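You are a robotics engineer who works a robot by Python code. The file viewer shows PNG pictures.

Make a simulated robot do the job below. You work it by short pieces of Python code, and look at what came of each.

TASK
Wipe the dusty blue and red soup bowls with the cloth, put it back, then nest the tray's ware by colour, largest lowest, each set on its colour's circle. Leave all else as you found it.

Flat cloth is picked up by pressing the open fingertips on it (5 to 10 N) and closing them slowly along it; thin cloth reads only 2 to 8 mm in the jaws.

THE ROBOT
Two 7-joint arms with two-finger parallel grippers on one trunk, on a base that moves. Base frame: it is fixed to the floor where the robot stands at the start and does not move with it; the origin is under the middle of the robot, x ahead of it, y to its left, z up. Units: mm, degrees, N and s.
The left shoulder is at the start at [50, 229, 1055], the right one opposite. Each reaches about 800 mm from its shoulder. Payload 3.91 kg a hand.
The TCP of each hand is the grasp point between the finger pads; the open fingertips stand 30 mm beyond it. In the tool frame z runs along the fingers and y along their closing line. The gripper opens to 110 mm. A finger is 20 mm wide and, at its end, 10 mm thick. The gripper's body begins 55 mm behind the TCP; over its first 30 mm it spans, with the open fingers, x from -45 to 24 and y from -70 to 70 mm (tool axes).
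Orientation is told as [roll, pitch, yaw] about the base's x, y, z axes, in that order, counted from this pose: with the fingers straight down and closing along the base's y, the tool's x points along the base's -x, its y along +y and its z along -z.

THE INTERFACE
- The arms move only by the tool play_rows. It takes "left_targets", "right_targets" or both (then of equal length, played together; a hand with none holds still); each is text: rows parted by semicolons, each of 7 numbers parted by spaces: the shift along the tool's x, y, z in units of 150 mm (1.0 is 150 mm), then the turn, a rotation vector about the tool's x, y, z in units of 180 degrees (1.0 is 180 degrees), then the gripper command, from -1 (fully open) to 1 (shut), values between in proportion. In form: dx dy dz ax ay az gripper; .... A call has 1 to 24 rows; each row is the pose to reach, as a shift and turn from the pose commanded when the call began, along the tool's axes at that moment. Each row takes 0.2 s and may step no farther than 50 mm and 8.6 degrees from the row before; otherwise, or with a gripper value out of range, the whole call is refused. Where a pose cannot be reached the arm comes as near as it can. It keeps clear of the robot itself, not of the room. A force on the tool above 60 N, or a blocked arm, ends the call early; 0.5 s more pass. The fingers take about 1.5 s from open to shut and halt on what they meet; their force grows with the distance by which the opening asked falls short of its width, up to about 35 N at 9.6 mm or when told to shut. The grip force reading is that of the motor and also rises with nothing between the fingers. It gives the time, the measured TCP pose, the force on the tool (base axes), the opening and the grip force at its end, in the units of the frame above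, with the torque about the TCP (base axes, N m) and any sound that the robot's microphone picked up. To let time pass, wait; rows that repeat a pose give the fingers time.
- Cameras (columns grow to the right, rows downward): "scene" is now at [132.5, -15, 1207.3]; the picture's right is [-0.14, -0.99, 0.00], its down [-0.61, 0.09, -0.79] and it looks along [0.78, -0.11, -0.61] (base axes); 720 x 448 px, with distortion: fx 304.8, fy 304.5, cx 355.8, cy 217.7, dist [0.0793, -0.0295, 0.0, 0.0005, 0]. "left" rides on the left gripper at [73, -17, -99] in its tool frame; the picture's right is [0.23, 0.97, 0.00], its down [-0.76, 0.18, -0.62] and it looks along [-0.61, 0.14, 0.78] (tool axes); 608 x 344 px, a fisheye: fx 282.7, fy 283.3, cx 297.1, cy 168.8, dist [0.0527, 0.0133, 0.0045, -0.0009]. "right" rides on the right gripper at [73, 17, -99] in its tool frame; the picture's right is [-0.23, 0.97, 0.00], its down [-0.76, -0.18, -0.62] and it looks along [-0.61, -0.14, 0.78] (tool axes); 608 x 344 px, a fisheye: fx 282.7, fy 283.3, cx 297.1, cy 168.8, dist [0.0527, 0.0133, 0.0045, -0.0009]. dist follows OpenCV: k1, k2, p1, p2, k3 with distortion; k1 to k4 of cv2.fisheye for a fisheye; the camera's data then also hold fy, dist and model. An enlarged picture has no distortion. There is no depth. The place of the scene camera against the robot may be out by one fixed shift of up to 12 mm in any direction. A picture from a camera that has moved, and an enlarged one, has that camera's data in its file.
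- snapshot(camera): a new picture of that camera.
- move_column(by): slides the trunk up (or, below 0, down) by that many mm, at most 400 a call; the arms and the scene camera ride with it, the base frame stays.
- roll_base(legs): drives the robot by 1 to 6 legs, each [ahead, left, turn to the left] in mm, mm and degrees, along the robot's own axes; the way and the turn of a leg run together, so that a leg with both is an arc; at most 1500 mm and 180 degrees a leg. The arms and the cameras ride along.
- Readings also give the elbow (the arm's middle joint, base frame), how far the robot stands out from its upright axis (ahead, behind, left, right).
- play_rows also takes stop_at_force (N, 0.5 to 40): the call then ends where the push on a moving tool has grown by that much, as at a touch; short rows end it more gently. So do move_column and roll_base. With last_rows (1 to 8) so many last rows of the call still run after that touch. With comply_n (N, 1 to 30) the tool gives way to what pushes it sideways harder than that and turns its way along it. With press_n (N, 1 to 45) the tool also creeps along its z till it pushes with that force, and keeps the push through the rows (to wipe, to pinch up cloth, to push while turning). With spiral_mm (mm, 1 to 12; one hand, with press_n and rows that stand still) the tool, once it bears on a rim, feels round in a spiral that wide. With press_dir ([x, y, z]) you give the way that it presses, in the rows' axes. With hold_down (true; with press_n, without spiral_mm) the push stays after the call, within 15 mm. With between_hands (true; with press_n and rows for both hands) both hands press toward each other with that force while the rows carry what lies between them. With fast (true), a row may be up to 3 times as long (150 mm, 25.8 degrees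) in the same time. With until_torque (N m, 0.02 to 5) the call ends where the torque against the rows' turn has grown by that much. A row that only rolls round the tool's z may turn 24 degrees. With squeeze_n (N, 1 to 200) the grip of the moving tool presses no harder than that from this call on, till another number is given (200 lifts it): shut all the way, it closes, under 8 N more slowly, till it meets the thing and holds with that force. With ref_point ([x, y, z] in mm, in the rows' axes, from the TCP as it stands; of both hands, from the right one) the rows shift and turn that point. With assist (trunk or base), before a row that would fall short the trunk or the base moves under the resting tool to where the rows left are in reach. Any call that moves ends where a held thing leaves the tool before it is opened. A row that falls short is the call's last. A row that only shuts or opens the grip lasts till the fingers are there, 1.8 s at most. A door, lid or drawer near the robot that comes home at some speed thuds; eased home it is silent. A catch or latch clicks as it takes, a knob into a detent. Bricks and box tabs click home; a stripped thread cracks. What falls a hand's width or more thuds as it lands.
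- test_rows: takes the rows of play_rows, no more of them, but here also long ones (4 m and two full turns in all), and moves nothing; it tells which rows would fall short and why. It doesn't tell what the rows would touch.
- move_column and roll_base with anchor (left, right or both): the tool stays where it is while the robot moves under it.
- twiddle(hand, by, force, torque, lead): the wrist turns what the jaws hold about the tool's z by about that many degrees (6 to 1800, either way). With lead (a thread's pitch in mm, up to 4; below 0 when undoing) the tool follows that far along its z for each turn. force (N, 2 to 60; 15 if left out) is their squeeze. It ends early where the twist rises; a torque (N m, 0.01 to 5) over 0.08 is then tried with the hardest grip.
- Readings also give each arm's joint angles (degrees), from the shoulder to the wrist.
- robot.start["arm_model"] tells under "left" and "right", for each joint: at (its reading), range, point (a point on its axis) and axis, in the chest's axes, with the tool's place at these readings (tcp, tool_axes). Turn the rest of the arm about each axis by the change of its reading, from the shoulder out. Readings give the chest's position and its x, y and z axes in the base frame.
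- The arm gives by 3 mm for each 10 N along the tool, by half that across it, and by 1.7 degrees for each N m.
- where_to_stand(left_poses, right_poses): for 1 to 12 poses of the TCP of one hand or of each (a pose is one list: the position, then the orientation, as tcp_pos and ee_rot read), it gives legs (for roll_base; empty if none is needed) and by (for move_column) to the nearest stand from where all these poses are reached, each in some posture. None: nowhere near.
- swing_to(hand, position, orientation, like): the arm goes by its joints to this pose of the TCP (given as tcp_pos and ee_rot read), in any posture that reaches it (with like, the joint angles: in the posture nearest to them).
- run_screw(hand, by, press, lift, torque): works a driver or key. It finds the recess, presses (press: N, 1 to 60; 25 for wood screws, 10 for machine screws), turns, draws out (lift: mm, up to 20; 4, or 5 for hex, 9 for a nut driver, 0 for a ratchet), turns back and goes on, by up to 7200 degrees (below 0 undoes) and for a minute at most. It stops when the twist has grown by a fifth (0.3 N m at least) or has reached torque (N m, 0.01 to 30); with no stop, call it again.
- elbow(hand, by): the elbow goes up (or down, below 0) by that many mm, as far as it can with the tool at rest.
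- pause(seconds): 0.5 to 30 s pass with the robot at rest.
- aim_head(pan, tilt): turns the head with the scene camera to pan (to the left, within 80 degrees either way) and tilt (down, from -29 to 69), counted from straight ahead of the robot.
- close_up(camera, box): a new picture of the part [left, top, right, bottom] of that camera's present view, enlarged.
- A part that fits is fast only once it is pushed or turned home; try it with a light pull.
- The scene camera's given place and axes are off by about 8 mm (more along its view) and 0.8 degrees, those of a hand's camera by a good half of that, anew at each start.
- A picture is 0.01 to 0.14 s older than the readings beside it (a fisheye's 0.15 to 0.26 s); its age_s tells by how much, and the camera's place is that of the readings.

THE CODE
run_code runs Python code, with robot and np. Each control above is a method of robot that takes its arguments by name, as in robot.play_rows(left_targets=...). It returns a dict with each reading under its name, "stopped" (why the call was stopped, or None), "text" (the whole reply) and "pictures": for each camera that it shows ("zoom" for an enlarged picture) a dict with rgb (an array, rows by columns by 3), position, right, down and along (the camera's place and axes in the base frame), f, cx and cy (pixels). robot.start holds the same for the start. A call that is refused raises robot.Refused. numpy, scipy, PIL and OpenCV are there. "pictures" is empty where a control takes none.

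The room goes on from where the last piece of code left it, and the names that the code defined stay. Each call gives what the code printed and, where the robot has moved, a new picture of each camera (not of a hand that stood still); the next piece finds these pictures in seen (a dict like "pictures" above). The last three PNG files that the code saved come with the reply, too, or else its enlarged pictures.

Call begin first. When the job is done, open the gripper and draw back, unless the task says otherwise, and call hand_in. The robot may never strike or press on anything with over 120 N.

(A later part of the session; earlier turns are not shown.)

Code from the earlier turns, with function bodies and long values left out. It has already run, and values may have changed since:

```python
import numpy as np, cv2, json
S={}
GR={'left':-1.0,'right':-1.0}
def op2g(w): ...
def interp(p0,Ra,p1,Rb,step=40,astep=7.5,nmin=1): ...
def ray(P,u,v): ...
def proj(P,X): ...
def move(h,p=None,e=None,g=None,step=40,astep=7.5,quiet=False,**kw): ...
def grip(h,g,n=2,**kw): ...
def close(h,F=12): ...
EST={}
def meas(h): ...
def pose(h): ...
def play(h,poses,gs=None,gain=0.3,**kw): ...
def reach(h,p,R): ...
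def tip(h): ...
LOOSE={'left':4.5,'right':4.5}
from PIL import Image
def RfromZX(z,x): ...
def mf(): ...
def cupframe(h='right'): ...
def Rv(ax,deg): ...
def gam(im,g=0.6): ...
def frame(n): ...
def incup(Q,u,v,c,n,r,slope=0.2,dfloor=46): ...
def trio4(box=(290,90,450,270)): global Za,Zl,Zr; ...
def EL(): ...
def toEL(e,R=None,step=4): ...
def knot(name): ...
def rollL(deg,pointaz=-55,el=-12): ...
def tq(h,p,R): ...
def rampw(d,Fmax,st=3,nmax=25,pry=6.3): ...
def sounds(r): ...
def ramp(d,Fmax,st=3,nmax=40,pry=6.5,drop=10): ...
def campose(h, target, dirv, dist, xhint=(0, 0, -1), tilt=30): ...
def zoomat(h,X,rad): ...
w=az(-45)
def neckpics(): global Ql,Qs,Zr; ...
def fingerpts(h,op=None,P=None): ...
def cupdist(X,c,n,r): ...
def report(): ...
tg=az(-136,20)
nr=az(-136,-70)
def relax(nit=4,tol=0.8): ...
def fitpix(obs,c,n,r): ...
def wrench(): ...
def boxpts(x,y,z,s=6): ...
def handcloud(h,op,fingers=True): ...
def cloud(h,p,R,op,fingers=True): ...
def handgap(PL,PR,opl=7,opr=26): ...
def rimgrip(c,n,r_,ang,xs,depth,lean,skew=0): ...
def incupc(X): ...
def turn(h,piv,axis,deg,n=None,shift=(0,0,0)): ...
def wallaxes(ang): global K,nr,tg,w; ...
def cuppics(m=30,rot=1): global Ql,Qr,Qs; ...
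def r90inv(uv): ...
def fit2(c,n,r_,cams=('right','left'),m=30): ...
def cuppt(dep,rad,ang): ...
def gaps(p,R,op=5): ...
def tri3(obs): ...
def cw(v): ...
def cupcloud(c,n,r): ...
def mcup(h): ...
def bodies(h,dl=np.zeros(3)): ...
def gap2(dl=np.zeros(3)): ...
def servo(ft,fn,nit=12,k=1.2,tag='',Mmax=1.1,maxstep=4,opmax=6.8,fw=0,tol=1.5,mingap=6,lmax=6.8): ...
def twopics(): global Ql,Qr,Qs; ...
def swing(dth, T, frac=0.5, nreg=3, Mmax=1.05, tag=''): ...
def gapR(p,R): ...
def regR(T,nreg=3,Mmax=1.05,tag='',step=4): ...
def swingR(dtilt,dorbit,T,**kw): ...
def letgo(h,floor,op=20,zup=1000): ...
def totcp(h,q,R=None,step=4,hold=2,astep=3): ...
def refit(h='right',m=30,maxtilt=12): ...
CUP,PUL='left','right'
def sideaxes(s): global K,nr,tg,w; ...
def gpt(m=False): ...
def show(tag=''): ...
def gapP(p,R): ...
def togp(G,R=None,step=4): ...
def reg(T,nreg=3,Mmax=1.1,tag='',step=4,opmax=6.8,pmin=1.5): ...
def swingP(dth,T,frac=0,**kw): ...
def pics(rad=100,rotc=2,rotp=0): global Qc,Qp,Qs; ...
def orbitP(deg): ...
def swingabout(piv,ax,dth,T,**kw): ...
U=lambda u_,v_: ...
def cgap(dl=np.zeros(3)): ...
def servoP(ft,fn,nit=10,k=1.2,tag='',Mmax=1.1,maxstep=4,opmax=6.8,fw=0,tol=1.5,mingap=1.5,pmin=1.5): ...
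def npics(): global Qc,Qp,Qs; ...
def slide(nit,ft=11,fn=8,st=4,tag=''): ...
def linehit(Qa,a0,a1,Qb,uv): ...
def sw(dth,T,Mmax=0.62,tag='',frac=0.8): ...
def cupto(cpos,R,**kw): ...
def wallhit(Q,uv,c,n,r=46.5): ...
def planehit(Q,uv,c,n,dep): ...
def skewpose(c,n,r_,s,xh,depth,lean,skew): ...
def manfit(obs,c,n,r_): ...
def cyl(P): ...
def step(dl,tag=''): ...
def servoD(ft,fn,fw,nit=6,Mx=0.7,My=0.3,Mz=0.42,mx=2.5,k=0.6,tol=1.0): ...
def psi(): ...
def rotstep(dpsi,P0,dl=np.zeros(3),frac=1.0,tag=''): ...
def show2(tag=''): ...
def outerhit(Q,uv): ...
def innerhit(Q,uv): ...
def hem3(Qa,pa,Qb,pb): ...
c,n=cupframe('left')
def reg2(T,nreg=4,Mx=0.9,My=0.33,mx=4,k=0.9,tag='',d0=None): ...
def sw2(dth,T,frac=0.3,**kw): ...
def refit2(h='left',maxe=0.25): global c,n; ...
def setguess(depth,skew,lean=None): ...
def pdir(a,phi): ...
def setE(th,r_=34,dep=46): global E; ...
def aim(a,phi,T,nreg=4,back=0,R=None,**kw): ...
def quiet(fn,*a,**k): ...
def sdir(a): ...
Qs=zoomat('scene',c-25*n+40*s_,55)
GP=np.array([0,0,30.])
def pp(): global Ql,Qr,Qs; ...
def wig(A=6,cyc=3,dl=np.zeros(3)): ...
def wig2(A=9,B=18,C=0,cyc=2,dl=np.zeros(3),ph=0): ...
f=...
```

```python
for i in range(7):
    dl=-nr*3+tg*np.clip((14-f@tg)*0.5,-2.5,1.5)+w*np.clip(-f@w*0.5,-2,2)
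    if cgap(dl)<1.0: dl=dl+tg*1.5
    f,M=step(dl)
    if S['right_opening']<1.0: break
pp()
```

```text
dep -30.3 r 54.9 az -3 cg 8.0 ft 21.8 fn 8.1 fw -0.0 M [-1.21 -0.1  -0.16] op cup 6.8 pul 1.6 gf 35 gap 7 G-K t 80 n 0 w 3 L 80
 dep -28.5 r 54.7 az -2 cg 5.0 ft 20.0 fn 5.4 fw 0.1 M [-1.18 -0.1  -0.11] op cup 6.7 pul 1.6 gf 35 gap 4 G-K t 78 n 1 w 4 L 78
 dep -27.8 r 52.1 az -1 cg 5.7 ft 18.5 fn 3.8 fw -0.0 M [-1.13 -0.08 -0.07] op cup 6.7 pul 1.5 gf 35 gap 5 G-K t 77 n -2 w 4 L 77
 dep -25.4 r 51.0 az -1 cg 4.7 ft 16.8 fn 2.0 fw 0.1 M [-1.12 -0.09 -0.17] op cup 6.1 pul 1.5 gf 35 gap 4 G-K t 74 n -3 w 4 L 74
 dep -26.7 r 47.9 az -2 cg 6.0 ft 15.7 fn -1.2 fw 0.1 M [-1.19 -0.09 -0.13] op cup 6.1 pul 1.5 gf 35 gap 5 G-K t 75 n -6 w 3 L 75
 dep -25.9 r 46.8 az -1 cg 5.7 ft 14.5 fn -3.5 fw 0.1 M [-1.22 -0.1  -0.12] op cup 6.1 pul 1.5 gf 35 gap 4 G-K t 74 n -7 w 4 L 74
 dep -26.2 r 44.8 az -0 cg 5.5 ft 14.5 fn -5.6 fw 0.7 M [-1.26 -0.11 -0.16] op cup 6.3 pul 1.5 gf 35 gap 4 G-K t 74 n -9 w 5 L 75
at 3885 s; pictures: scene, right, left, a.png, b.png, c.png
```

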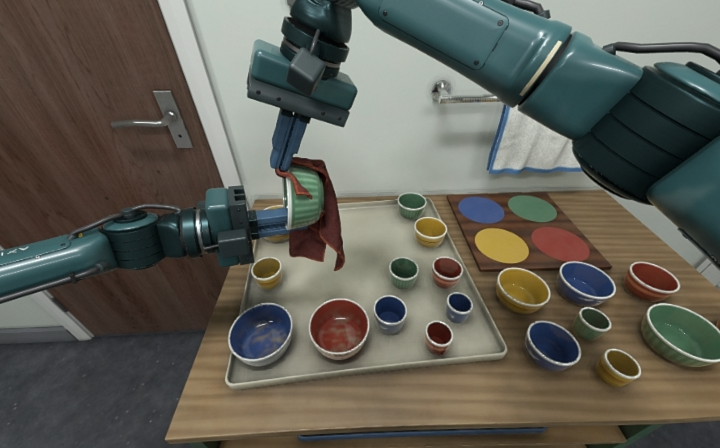

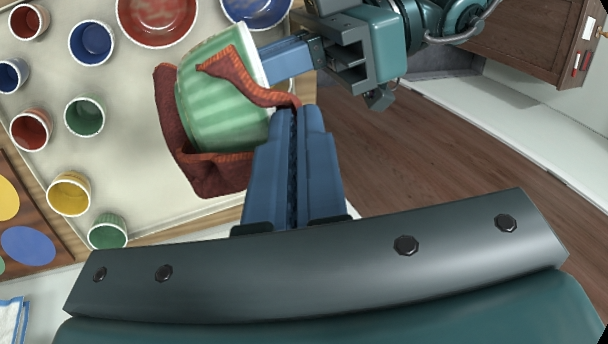

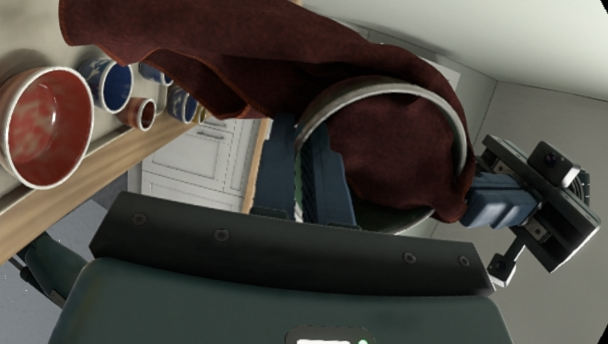

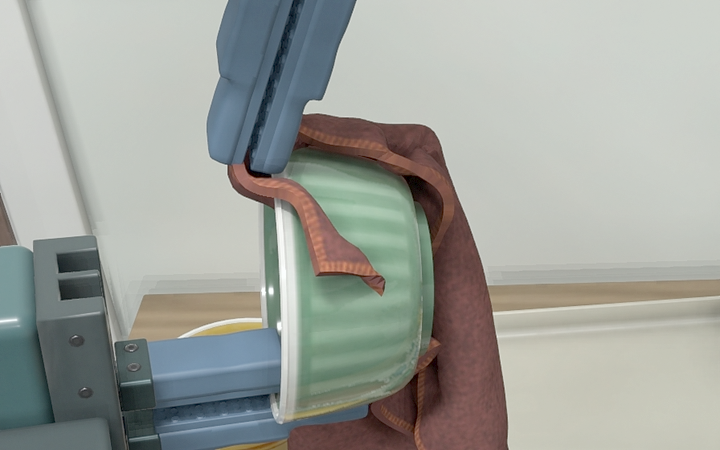

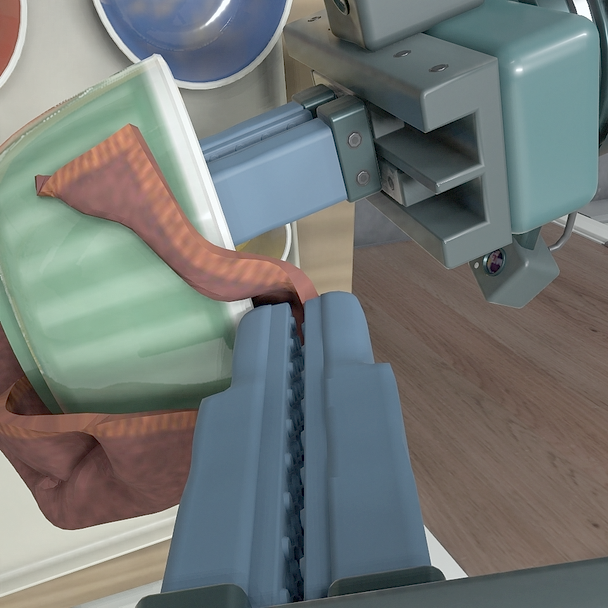

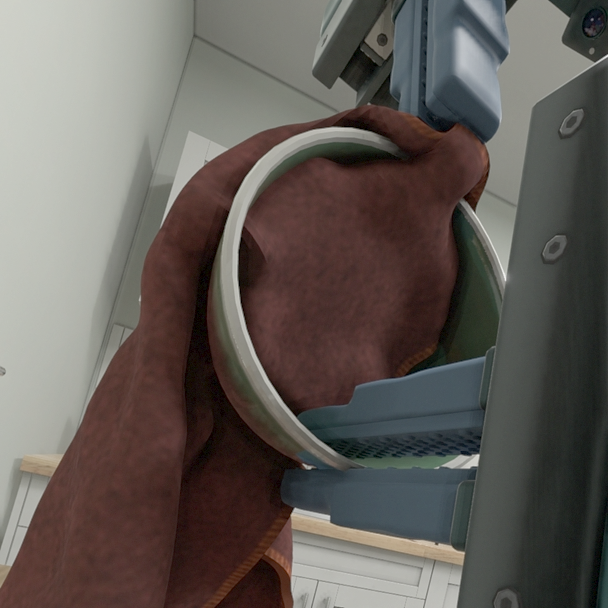

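```python
for i in range(10):
    f,M=step(-tg*3-nr*0.8+w*np.clip(-f@w*0.5,-2,2))
    if f@tg<2.0: break
p,R=pose('right'); gs=list(np.linspace(1,op2g(3),2))+list(np.linspace(op2g(3),op2g(8),4)); play('right',[(p,R)]*len(gs),gs,gain=0); GR['right']=op2g(8)
show('opened')
p,R=pose('right'); totcp('right',p+tg*6-R[:,2]*12,R,step=2); totcp('right',p+tg*4-R[:,2]*55,R,step=6)
LOOSE['left']=7; LOOSE['right']=4.5
for h in ['left','right']: EST[h]=meas(h)
refit2(); pl,Rl=pose('left'); sD=c-pl; sD-=n*(sD@n); sD/=np.linalg.norm(sD); tD=np.cross(n,sD)
pp(); Qr=zoomat('right',c-15*n+40*sdir(-35),60); Image.fromarray(gam(Qr['rgb'])).save('b.png')
```

```text
dep -23.6 r 44.1 az -3 cg 4.4 ft 12.3 fn -6.0 fw 0.3 M [-1.18 -0.13 -0.18] op cup 6.3 pul 1.7 gf 35 gap 3 G-K t 71 n -9 w 3 L 72
 dep -22.4 r 42.9 az 0 cg 4.0 ft 11.7 fn -7.1 fw 0.2 M [-1.13 -0.09 -0.17] op cup 5.9 pul 1.7 gf 34 gap 3 G-K t 70 n -10 w 4 L 71
 dep -20.4 r 43.1 az -0 cg 1.7 ft 12.3 fn -4.5 fw 0.9 M [-1.   -0.13 -0.14] op cup 3.7 pul 1.7 gf 34 gap 2 G-K t 66 n -11 w 5 L 67
 dep -16.3 r 39.8 az -1 cg -1.4 ft 11.2 fn -5.7 fw 0.2 M [-0.97 -0.11 -0.15] op cup 3.1 pul 1.7 gf 35 gap 2 G-K t 63 n -12 w 3 L 64
 dep -14.5 r 38.7 az -2 cg -2.5 ft 9.6 fn -6.3 fw 0.3 M [-0.86 -0.13 -0.17] op cup 2.6 pul 1.4 gf 35 gap 2 G-K t 61 n -12 w 3 L 63
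 dep -12.5 r 38.7 az -2 cg -2.2 ft 7.4 fn -6.5 fw 0.2 M [-0.7  -0.09 -0.07] op cup 2.8 pul 1.4 gf 36 gap 2 G-K t 59 n -12 w 3 L 61
 dep -11.5 r 37.0 az -2 cg -2.1 ft 4.6 fn -8.4 fw 0.4 M [-0.52 -0.14 -0.08] op cup 2.8 pul 1.3 gf 35 gap 3 G-K t 58 n -14 w 3 L 60
 dep -11.0 r 36.8 az -3 cg -1.5 ft 3.2 fn -8.1 fw 0.3 M [-0.43 -0.13 -0.1 ] op cup 2.8 pul 1.3 gf 35 gap 3 G-K t 57 n -14 w 2 L 59
 dep -7.6 r 36.0 az -4 cg -4.0 ft 1.1 fn -9.3 fw -0.0 M [-0.28 -0.08 -0.06] op cup 2.8 pul 1.3 gf 35 gap 2 G-K t 54 n -14 w 1 L 56
opened ft -3.2 fn -7.9 fw 0.5 M [-0.    0.01 -0.08] op cup 2.8 pul 7.7 gf 0 gap 2 G-K t 56 n -14 w 1 L 58
refit shift 0.9 tilt 3.0 40 0.07
tip dep 36.0 r 39.5 az 175 skew 5.7
at 3907 s; pictures: scene, right, left, a.png, c.png, b.png
```

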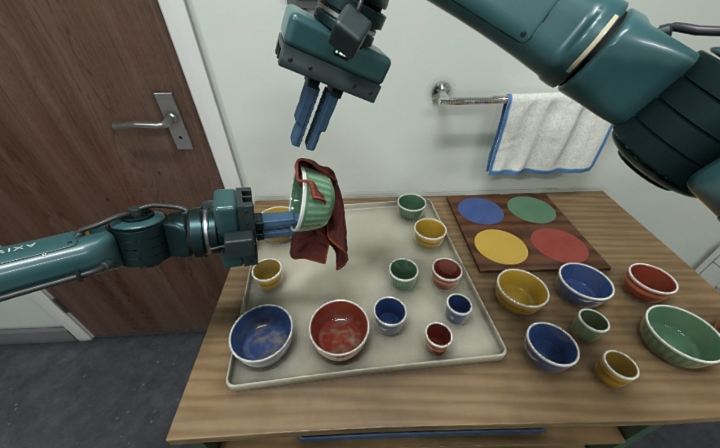

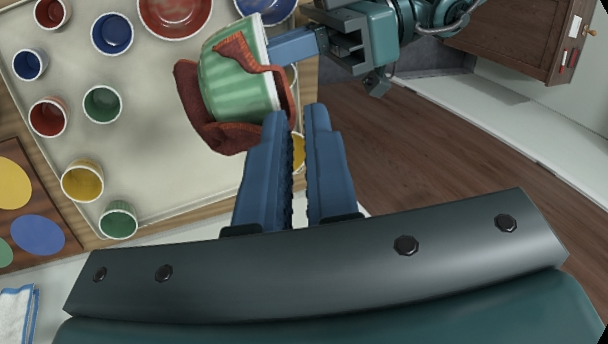

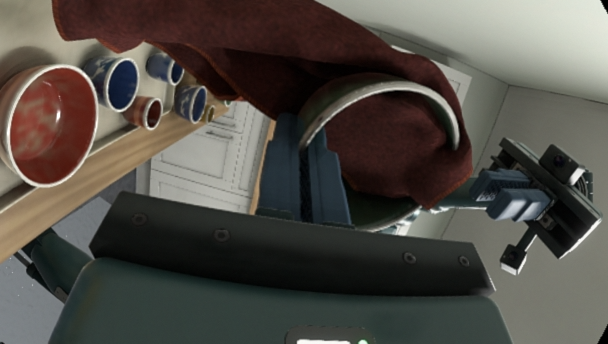

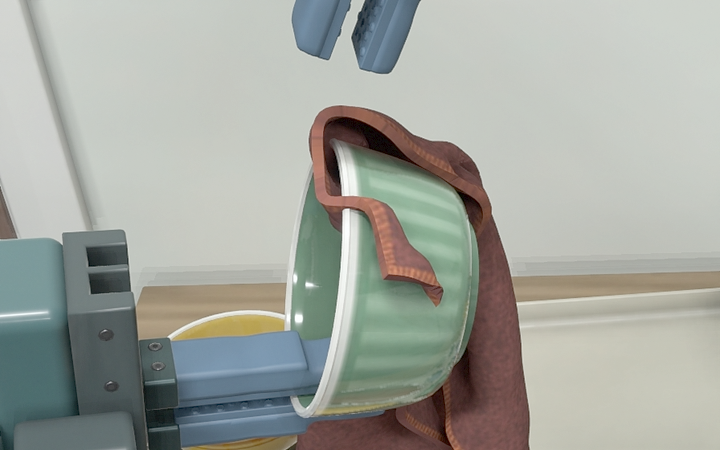

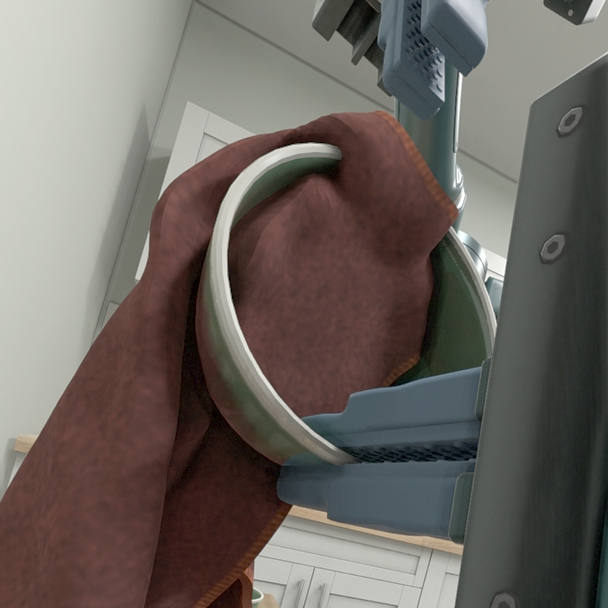

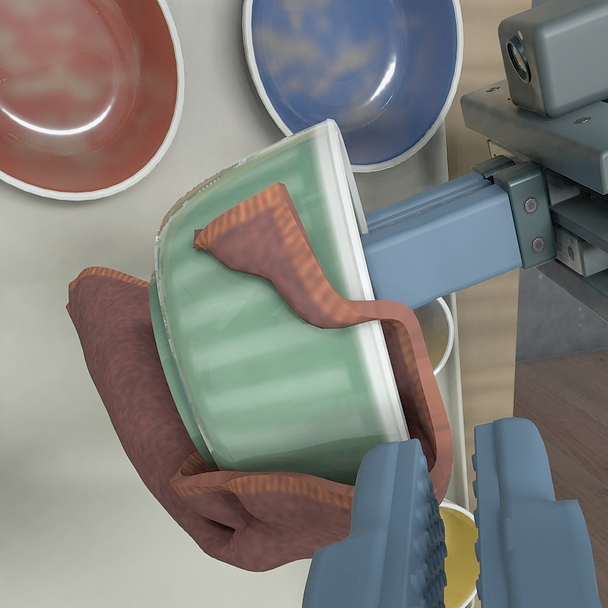

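```python
import time,inspect
print(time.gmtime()[3:6])
pp()
```

```text
(13, 4, 58)
at 3907 s; pictures: a.png, b.png, c.png
```

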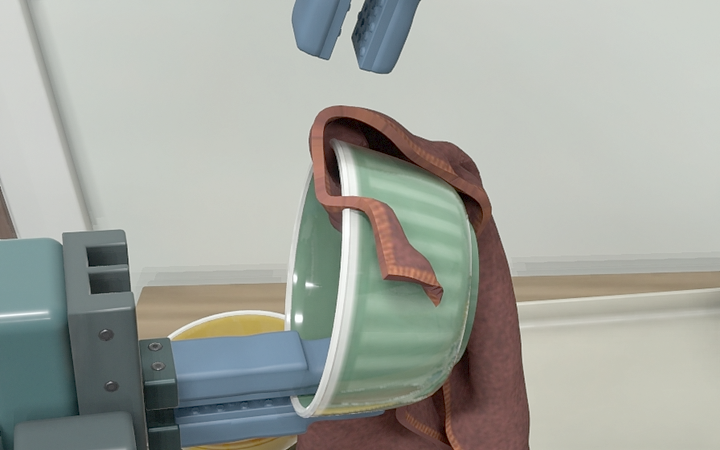

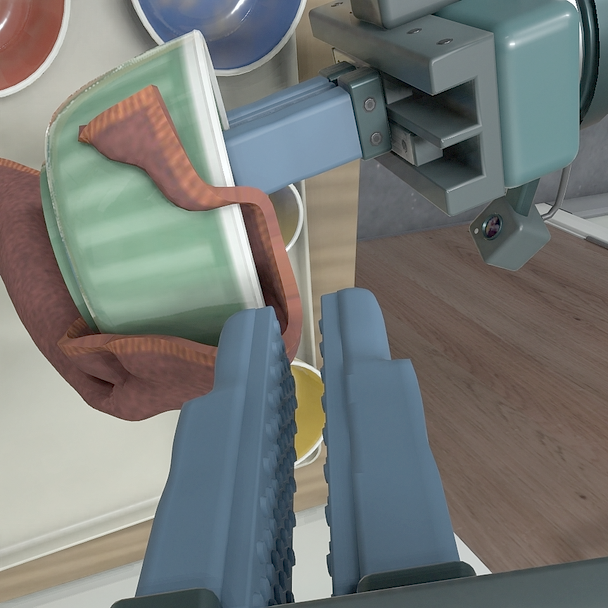

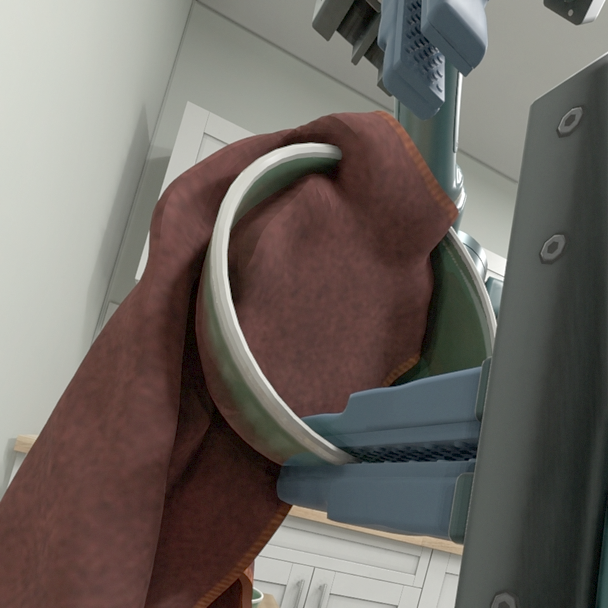

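```python
c,n=cupframe('left')
def tr(a,b):
    o1,d1=ray(Qs,*a); o2,d2=ray(Qr,*b); A=np.array([d1,-d2]).T; t=np.linalg.lstsq(A,o2-o1,rcond=None)[0]; P1=o1+t[0]*d1; P2=o2+t[1]*d2; return (P1+P2)/2,np.linalg.norm(P1-P2)
for nm,a,b in (('D',(387,277),(155,88)),('exit',(440,300),(82,133)),('v',(412,253),(135,128)),('hem',(372,205),(195,200)),('hem2',(322,200),(258,195))):
    P,e=tr(a,b); print(nm,P.round(1),round(e,1),cyl(P))
print(c,n,sD,tD); print(pose('right')); print(S['right_joints'] if 'right_joints' in S else [k for k in S])
```

```text
D [ 625.4  -24.1 1100.2] 0.0 dep 16.1 r 54.5 az -53
exit [ 636.6  -39.  1082. ] 0.3 dep 37.4 r 40.0 az -58
v [ 632.2  -31.3 1104.2] 1.1 dep 22.8 r 54.9 az -44
hem [ 647.5  -20.2 1112. ] 1.6 dep 12.3 r 50.1 az -25
hem2 [ 648.   -5. 1114.] 2.1 dep -2.5 r 46.7 az -23
[ 662.37    8.14 1071.49] [-0.15  0.94  0.3 ] [ 0.09 -0.29  0.95] [ 0.98  0.17 -0.05]
(array([ 664.3,  -26.5, 1183.3]), array([[-0.98, -0.2 , -0.02],
       [-0.19,  0.89,  0.42],
       [-0.06,  0.42, -0.91]]))
['stopped', 'time_s', 'left_tcp_pos', 'left_ee_rot', 'left_force', 'left_torque', 'left_opening', 'left_grasp_force', 'left_joint angles', 'left_elbow', 'right_tcp_pos', 'right_ee_rot', 'right_force', 'right_torque', 'right_opening', 'right_grasp_force', 'right_joint angles', 'right_elbow', 'trunk travel left (down, up)', 'robot x, y, heading', 'stands out', 'chest position', 'chest axes', 'head pan, tilt', 'arm_model', "right joints allow a turn about the tool's z of", "left joints allow a turn about the tool's z of", 'taken', 'left_mean force', 'right_mean force', 'left hand out of reach, approached as far as the arm can', 'stopped in row 8 (left hand)', 'stopped in row 7 (left hand)', 'stopped in row 6 (left hand)', 'right hand out of reach, approached as far as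 the arm can', 'stops so far', 'stopped in leg 1', 'stopped in row 7 (right hand)', 'stopped in row 2 (left hand)', 'stopped in row 9 (right hand)', 'stopped in row 10 (right hand)', 'stopped in row 5 (left hand)', 'stopped in row 10 (left hand)', 'stopped in row 4 (right hand)']
at 3907 s; pictures: none, as the robot has not moved
```

```python
a=-49; s=sdir(a); z=-s*np.cos(np.radians(6))+n*np.sin(np.radians(6)); y=n-z*(n@z); y/=np.linalg.norm(y); Rg=np.stack([np.cross(y,z),y,z],1)
Pt=c-18*n+s*62
p=Pt-30*z
print(p,reach('right',p,Rg))
grip('right',op2g(22))
p0,R_=pose('right')
pm=c-18*n+sdir(-25)*(46+45+30)
Rm=Rv(n*np.radians(-25)*1)@Rg if False else None
try:
    r=move('right',p-25*z,Rg)
    print(r['stopped'] if isinstance(r,dict) else r)
    print(cgap())
    r=move('right',p,Rg); print(cgap(),cyl(tip('right')))
except Exception as e: print(e)
print(S['right_joint angles']); pp()
```

```text
[ 603.01  -41.02 1125.72] 325.256493273347
right p=[585.0, -51.9, 1141.0] rot=[30.5, -43.6, -8.5] F=[0.0, 0.0, 0.3] open=22.1 gf=0.1
None
40.16946559957336
right p=[601.2, -41.6, 1124.6] rot=[30.4, -43.5, -8.2] F=[0.0, 0.6, 0.0] open=22.1 gf=0.0
15.479667737648782 dep 18.2 r 62.2 az -50
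[92.5, 25.0, -80.6, 123.0, 51.6, -74.0, 94.2]
at 3910 s; pictures: scene, right, a.png, b.png, c.png
```

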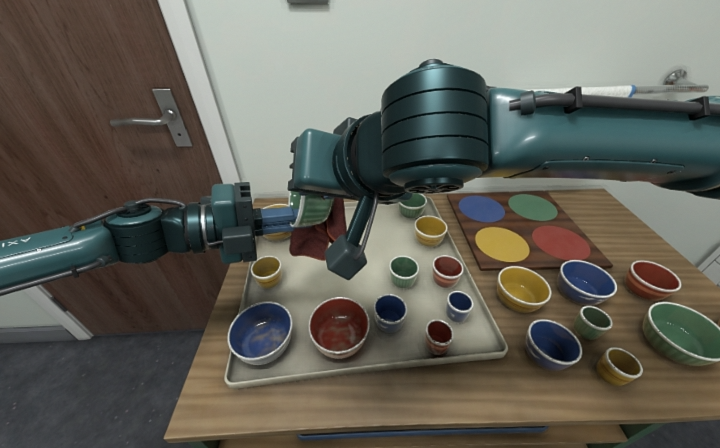

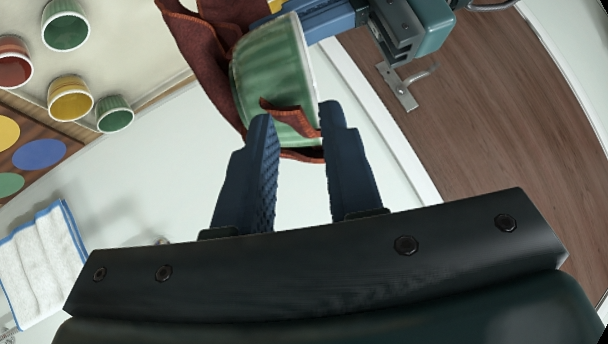

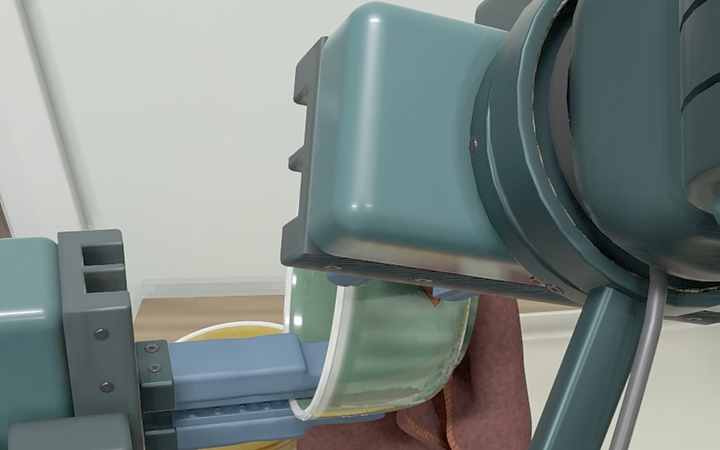

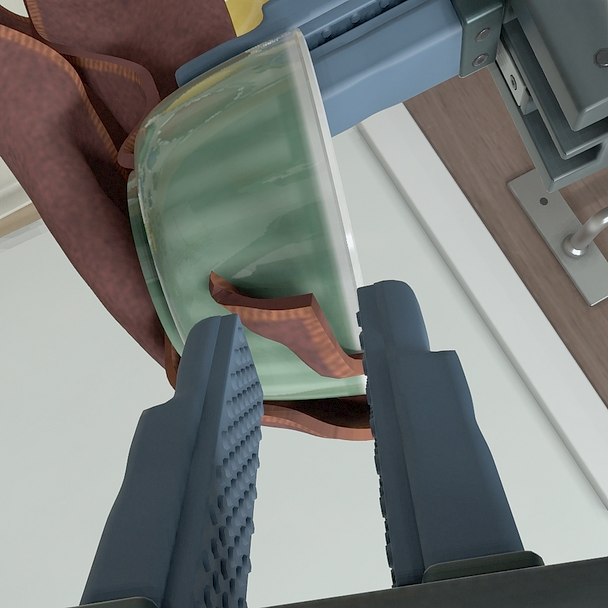

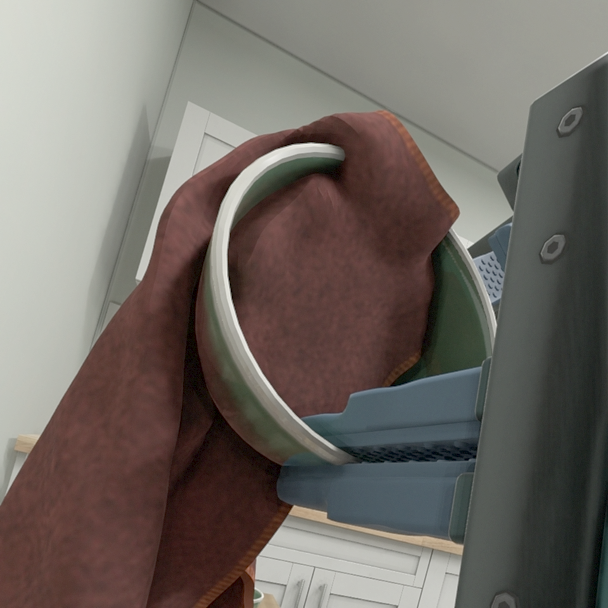

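```python
p,R=pose('right')
r=play('right',[(p+R[:,2]*d,R) for d in (4,8,11,13,15,16)],gain=0,stop_at_force=2)
print(r['stopped'],cyl(tip('right')),cgap())
p,R=meas('right'); 
play('right',[(p-R[:,2]*1.0,R)]*2,gain=0)
close('right',35)
print(cyl(tip('right')),cgap()); print(mf()); pp()
```

```text
None dep 16.5 r 46.3 az -50 -0.9700358982067553
right p=[613.7, -33.3, 1115.6] rot=[30.2, -43.5, -8.2] F=[-0.7, -2.6, 0.5] open=1.8 gf=35.4
dep 16.7 r 46.1 az -49 0.675903673178618
(array([ 1.14,  2.41, -1.31]), array([-1.12, -2.44, -0.04]))
at 3914 s; pictures: scene, right, a.png, b.png, c.png
```

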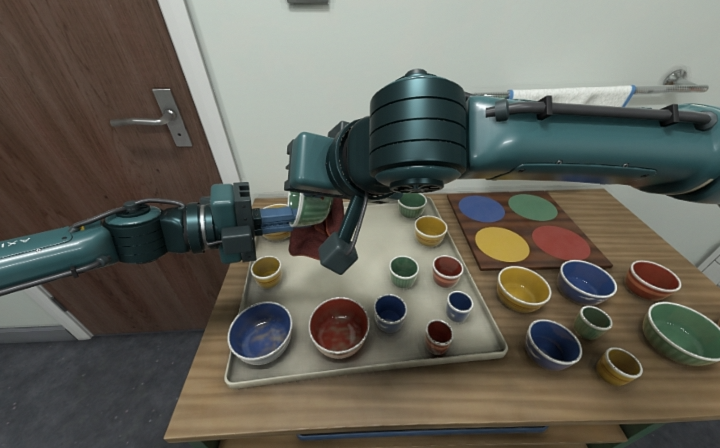

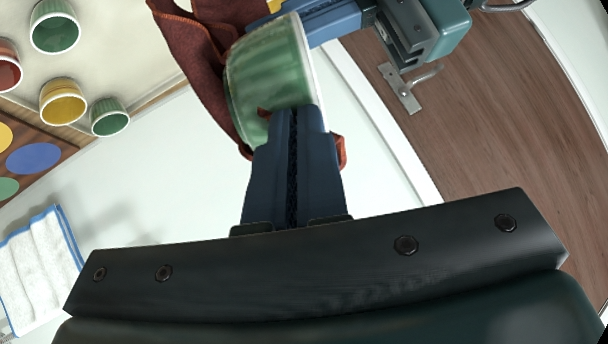

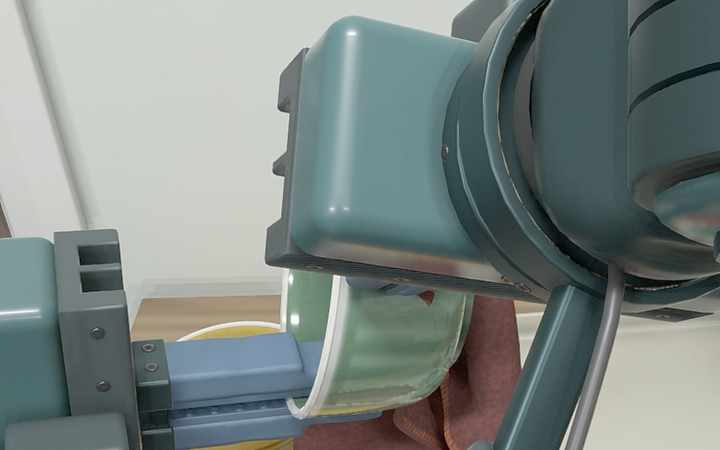

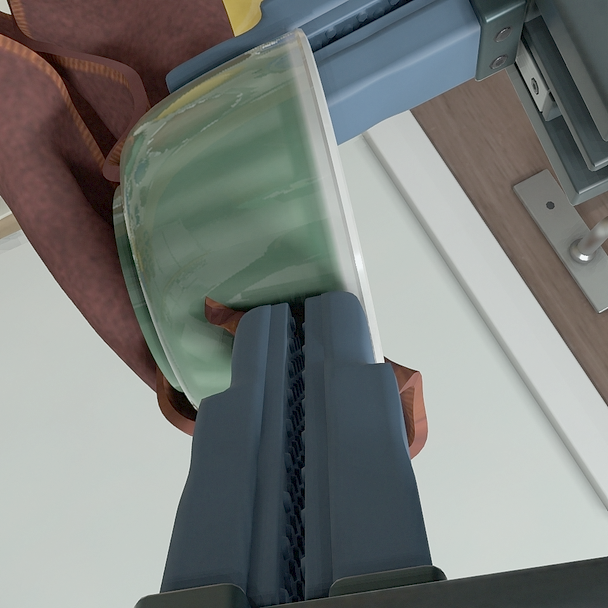

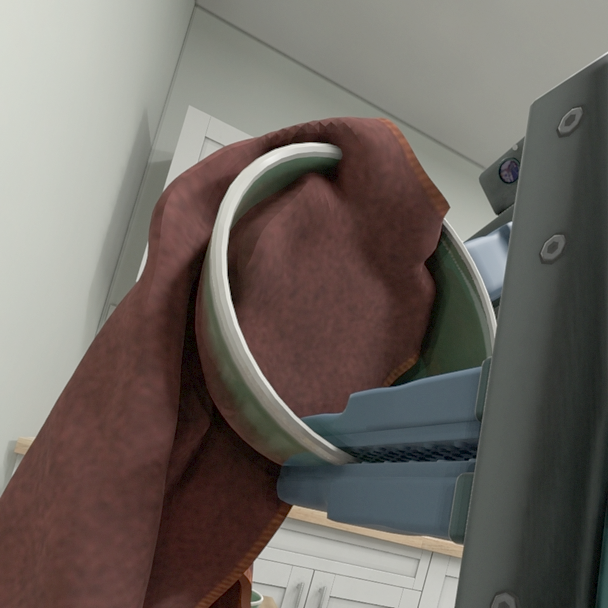

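```python
LOOSE['left']=60;LOOSE['right']=60
tg=n.copy(); nr=sdir(-50); w=np.cross(tg,nr); 
if w@sdir(-140)<0: w=-w
K=c.copy()
f,M=step(nr*3+tg*2)
for i in range(10):
    f,M=step(tg*2.5+nr*(0.6 if i<5 else 0)+w*0.7)
    if np.linalg.norm(f)>9 or abs(M[1])>0.3 or S['right_opening']<1.2: break
pp()
```

```text
dep 15.6 r 48.6 az -48 cg 0.8 ft 3.2 fn 0.1 fw -0.8 M [-0.21 -0.12 -0.11] op cup 2.8 pul 1.8 gf 35 gap 2 G-K t -15 n 49 w -2 L 51
 dep 14.7 r 48.6 az -49 cg 0.8 ft 4.2 fn 0.6 fw -0.5 M [-0.26 -0.15 -0.14] op cup 2.8 pul 1.8 gf 35 gap 2 G-K t -15 n 49 w -1 L 51
 dep 13.6 r 49.4 az -50 cg 2.6 ft 5.1 fn 0.9 fw -0.4 M [-0.33 -0.17 -0.12] op cup 2.8 pul 1.8 gf 35 gap 3 G-K t -14 n 49 w 0 L 51
 dep 10.5 r 48.7 az -51 cg -0.2 ft 6.8 fn 1.0 fw -0.8 M [-0.42 -0.24 -0.16] op cup 2.8 pul 1.8 gf 35 gap 1 G-K t -10 n 49 w 0 L 50
 dep 9.9 r 50.2 az -52 cg 0.7 ft 7.6 fn 1.6 fw -0.6 M [-0.51 -0.29 -0.16] op cup 2.8 pul 1.8 gf 35 gap 2 G-K t -10 n 50 w 2 L 51
 dep 7.9 r 50.0 az -52 cg 1.6 ft 8.9 fn 1.9 fw -0.2 M [-0.57 -0.31 -0.14] op cup 2.8 pul 1.8 gf 35 gap 2 G-K t -8 n 50 w 1 L 51
at 3924 s; pictures: scene, right, a.png, b.png, c.png
```

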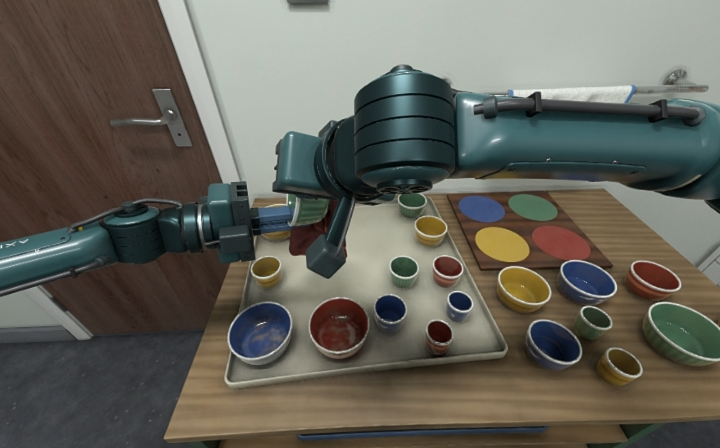

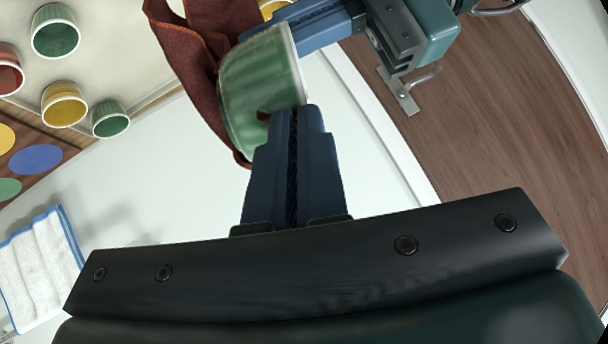

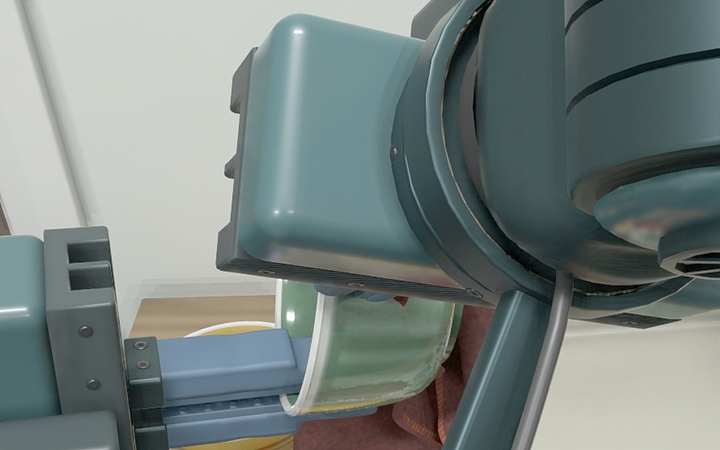

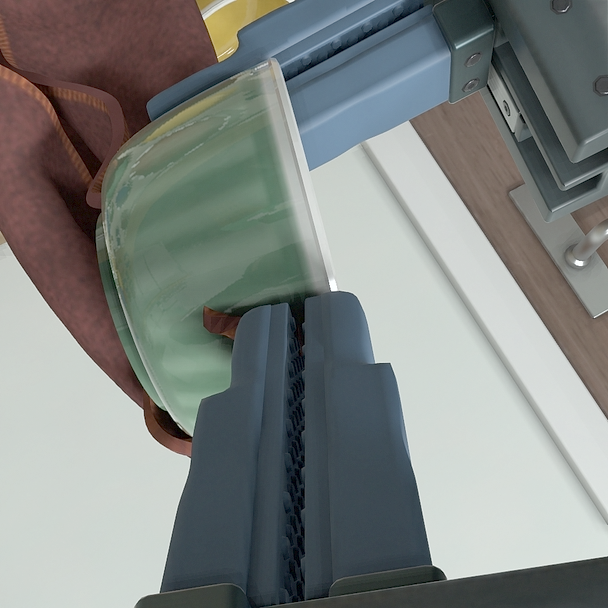

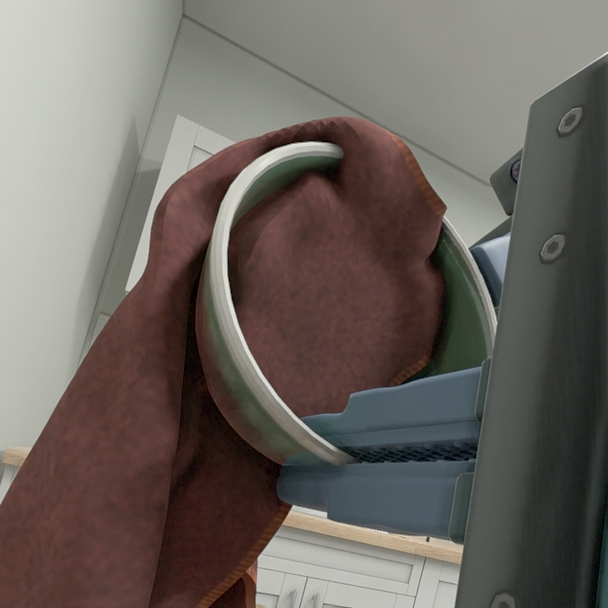

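```python
quiet(servoD,0,0,0,nit=6,mx=4,k=0.9)
grip('right',op2g(16))
p,R=pose('right'); move('right',p-R[:,2]*45,R)
LOOSE['left']=7;LOOSE['right']=4.5;EST['left']=meas('left');EST['right']=meas('right')
c,n=cupframe('left'); print(c,n)
# look from behind the base
z=np.array([0.25,0.92,-0.2]); Rb=RfromZX(z,[-0.7,0,0.7])
base_c=c-52*n; print(base_c)
pb=base_c-Rb[:,2]*110+np.array([0,0,-10])
print(pb,reach('right',pb,Rb))
p,R=pose('right'); pm=np.array([590,-150,1150.])
ps=interp(p,R,pm,interp(p,R,pb,Rb)[len(interp(p,R,pb,Rb))//2][1])
move('right',pm,ps[-1][1]); move('right',pb,Rb); print(S['right_joint angles'])
Qs=zoomat('scene',base_c,110); Image.fromarray(gam(Qs['rgb'])).save('a.png')
Qr=zoomat('right',base_c,80); Image.fromarray(gam(Qr['rgb'])).save('b.png')
```

```text
dep 15.9 r 49.3 az -53 cg 1.6 ft 0.4 fn 0.6 fw 0.5 M [ 0.01 -0.04  0.03] op cup 2.8 pul 1.8 gf 35 gap 2 G-K t -16 n 49 w 3 L 52
right p=[580.9, -54.8, 1142.2] rot=[30.7, -43.4, -8.3] F=[-0.2, 0.5, 0.5] open=15.9 gf=0.1
[ 661.39    8.3  1071.51] [-0.15  0.94  0.3 ]
[ 669.35  -40.7  1056.03]
[ 641.12 -144.59 1068.62] 402.25574421571713
right p=[589.6, -149.9, 1153.4] rot=[57.4, 1.8, -26.5] F=[0.4, -0.5, -0.3] open=15.9 gf=0.0
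right p=[641.3, -144.4, 1067.9] rot=[73.8, 42.8, -26.3] F=[-0.1, 0.1, 0.5] open=15.9 gf=0.0
[51.8, 47.7, -54.7, 105.3, 122.2, -38.5, 78.7]
at 3938 s; pictures: scene, right, a.png, b.png
```

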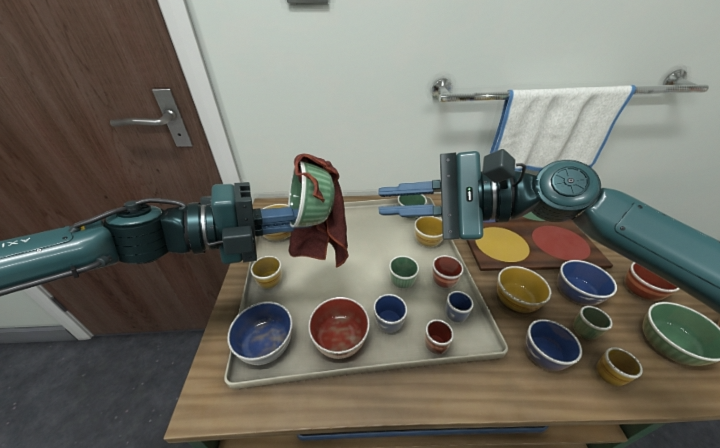

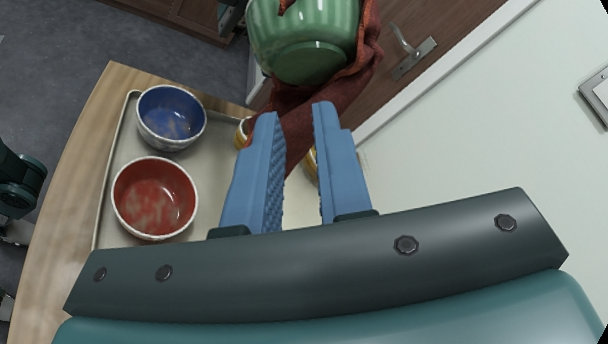

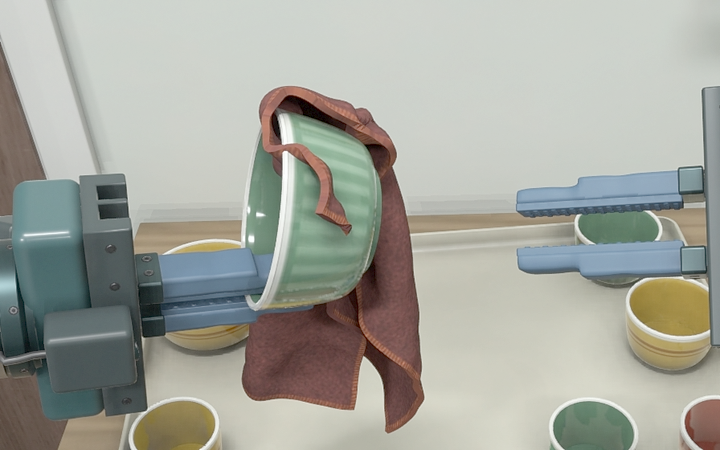

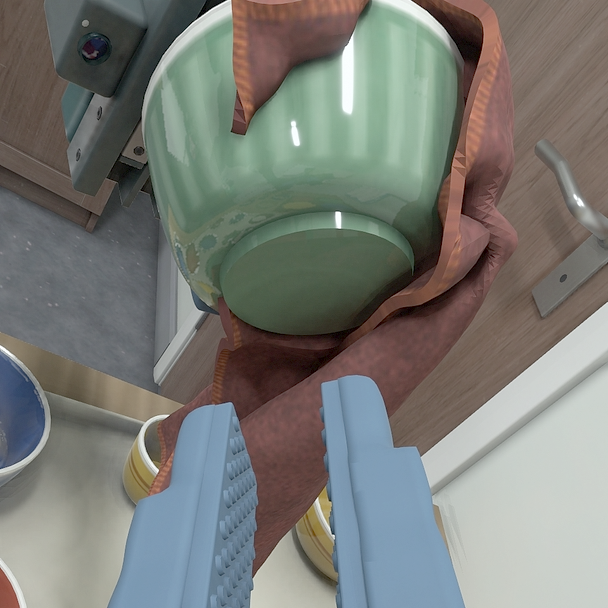

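```python
z=tD*np.cos(np.radians(15))+n*np.sin(np.radians(15))*0.5-sD*0.12; z/=np.linalg.norm(z); Rg=RfromZX(z,sD)
G=c-52*n-68*sD-15*tD
p=G-Rg[:,2]*(30+35); print(p,reach('right',p,Rg))
grip('right',op2g(30))
p0,R_=pose('right')
pm=p+np.array([-10,-60,10]); move('right',pm,Rg); move('right',p,Rg); print(S['right_joint angles'],cgap(),gap2())
Qs=zoomat('scene',G,90); Image.fromarray(gam(Qs['rgb'])).save('a.png')
Qr=zoomat('right',G,60); Image.fromarray(gam(Qr['rgb'])).save('b.png')
Ql=zoomat('left',G,70); Image.fromarray(gam(Ql['rgb'])).save('c.png')
print([np.round(proj(Q,G)) for Q in (Qs,Qr,Ql)])
```

```text
[587.33 -45.09 999.8 ] 319.5718802615066
right p=[576.5, -105.0, 1011.5] rot=[-67.2, 71.1, 131.1] F=[0.3, -0.3, -0.2] open=29.9 gf=0.0
right p=[588.1, -45.5, 998.6] rot=[-68.3, 71.0, 129.9] F=[0.3, -1.4, -0.8] open=29.9 gf=0.1
[55.2, 23.7, -94.7, 124.5, 150.9, 78.3, 103.3] 30.63303373350247 32.50482343472138
[array([[361., 226.]]), array([[305., 314.]]), array([[315., 312.]])]
at 3943 s; pictures: scene, right, a.png, b.png, c.png
```

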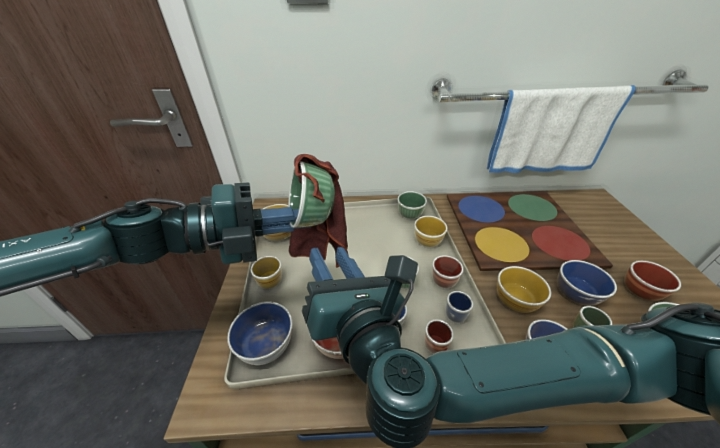

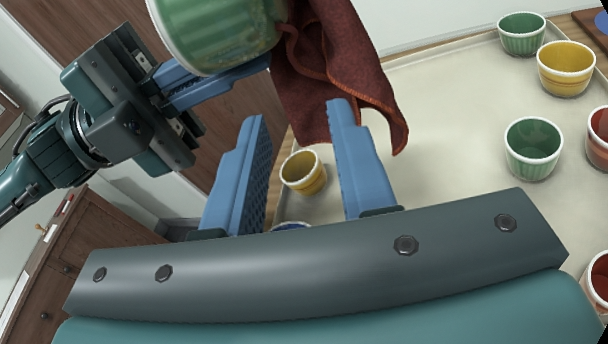

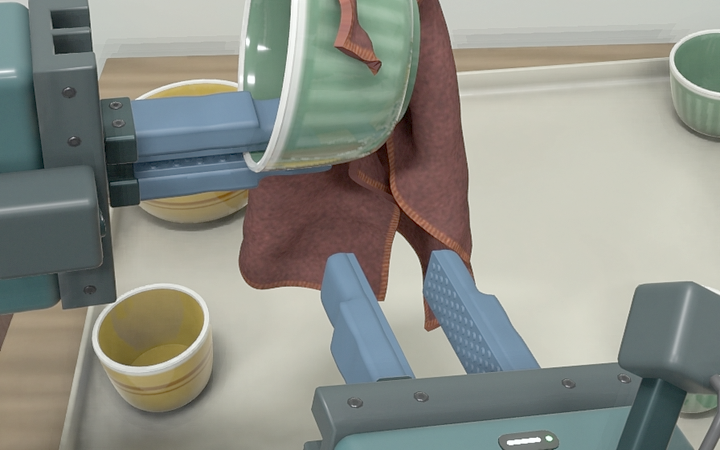

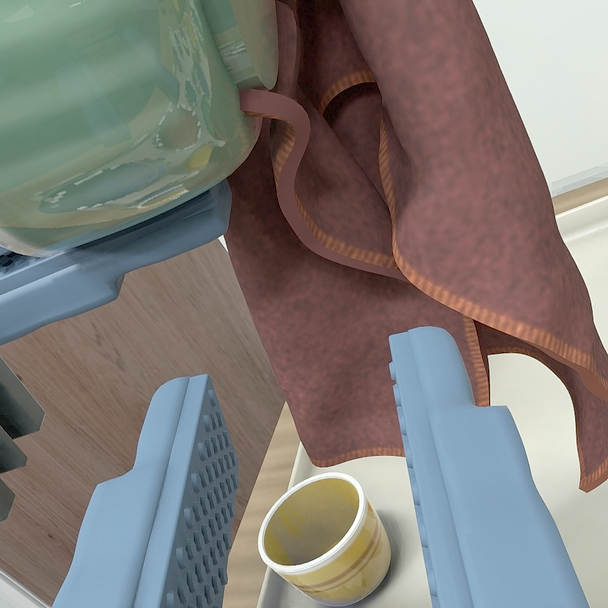

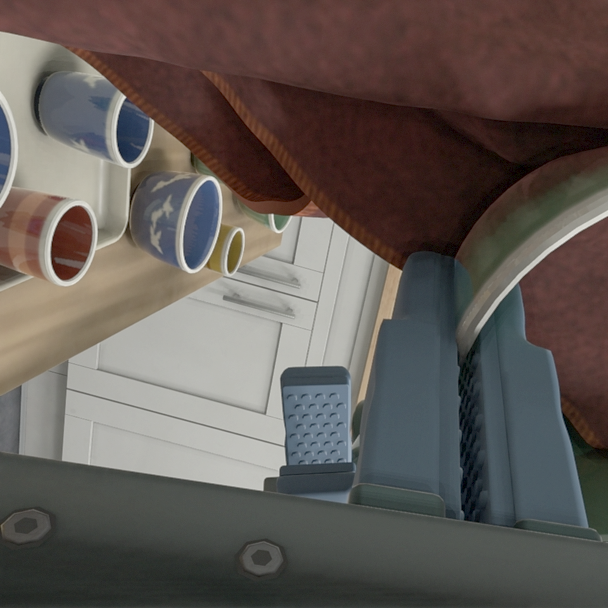

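```python
def loc(P): v=P-c; return np.round([-(v@n),v@sD,v@tD],1)
for nm,a,b in (('h1',(350,172),(285,190)),('h2',(365,184),(320,242)),('h3',(392,192),(395,270)),('A1',(390,185),(393,235)),('A2',(470,255),(590,360)),('Ccorner',(384,298),(485,440)),('A3',(427,330),(585,488))):
    P,e=tr(a,b); print(nm,P.round(1),round(e,1),loc(P))
print(loc(tip('right')),loc(tip('left')))
print(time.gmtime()[3:6])
```

```text
h1 [ 666.5  -22.  1008.1] 6.4 [ 48.2 -51.2   2.6]
h2 [668.1 -25.  996.2] 0.3 [ 54.8 -61.5   4.3]
h3 [679.4 -33.9 978.6] 3.8 [ 70.2 -74.7  14.7]
A1 [681.  -34.8 984.2] 1.3 [ 69.6 -69.   15.8]
A2 [686.2 -66.5 931.2] 3.6 [ 116.1 -109.9   17.9]
Ccorner [690.7 -26.3 903.5] 1.5 [  87.1 -147.4   30.5]
A3 [705.1 -44.6 860. ] 1.8 [ 119.5 -182.3   43.5]
[ 56.7 -63.9 -49.1] [ 36.  -39.3   3. ]
(13, 11, 49)
at 3943 s; pictures: none, as the robot has not moved
```

```python
def glob(d,s,t): return c-d*n+s*sD+t*tD
p,R=pose('right'); z=R[:,2]
Rg=RfromZX(z,sD*np.cos(np.radians(30))+n*np.sin(np.radians(30)))
G=glob(54,-61,16)
grip('right',op2g(22))
move('right',G-z*(30+35),Rg)
p,R=pose('right')
r=play('right',[(p+z*d,R) for d in np.arange(5,36,5)],gain=0,stop_at_force=3); print(r['stopped'],loc(tip('right')),cgap(),gap2())
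Qr=zoomat('right',G,50); Image.fromarray(gam(Qr['rgb'])).save('a.png')
close('right',35)
Qr=zoomat('right',G,50); Image.fromarray(gam(Qr['rgb'])).save('b.png')
Ql=zoomat('left',G,70); Image.fromarray(gam(Ql['rgb'])).save('c.png')
```

```text
right p=[618.6, -43.2, 1007.2] rot=[60.7, 76.0, -99.4] F=[-0.8, 0.0, 0.0] open=21.4 gf=0.1
None [ 53.6 -60.1  16.1] 7.643921957503679 4.4122159152905525
right p=[650.0, -33.0, 1000.6] rot=[60.4, 76.2, -99.9] F=[0.8, 0.2, 0.8] open=2.1 gf=35.0
at 3949 s; pictures: scene, right, a.png, b.png, c.png
```

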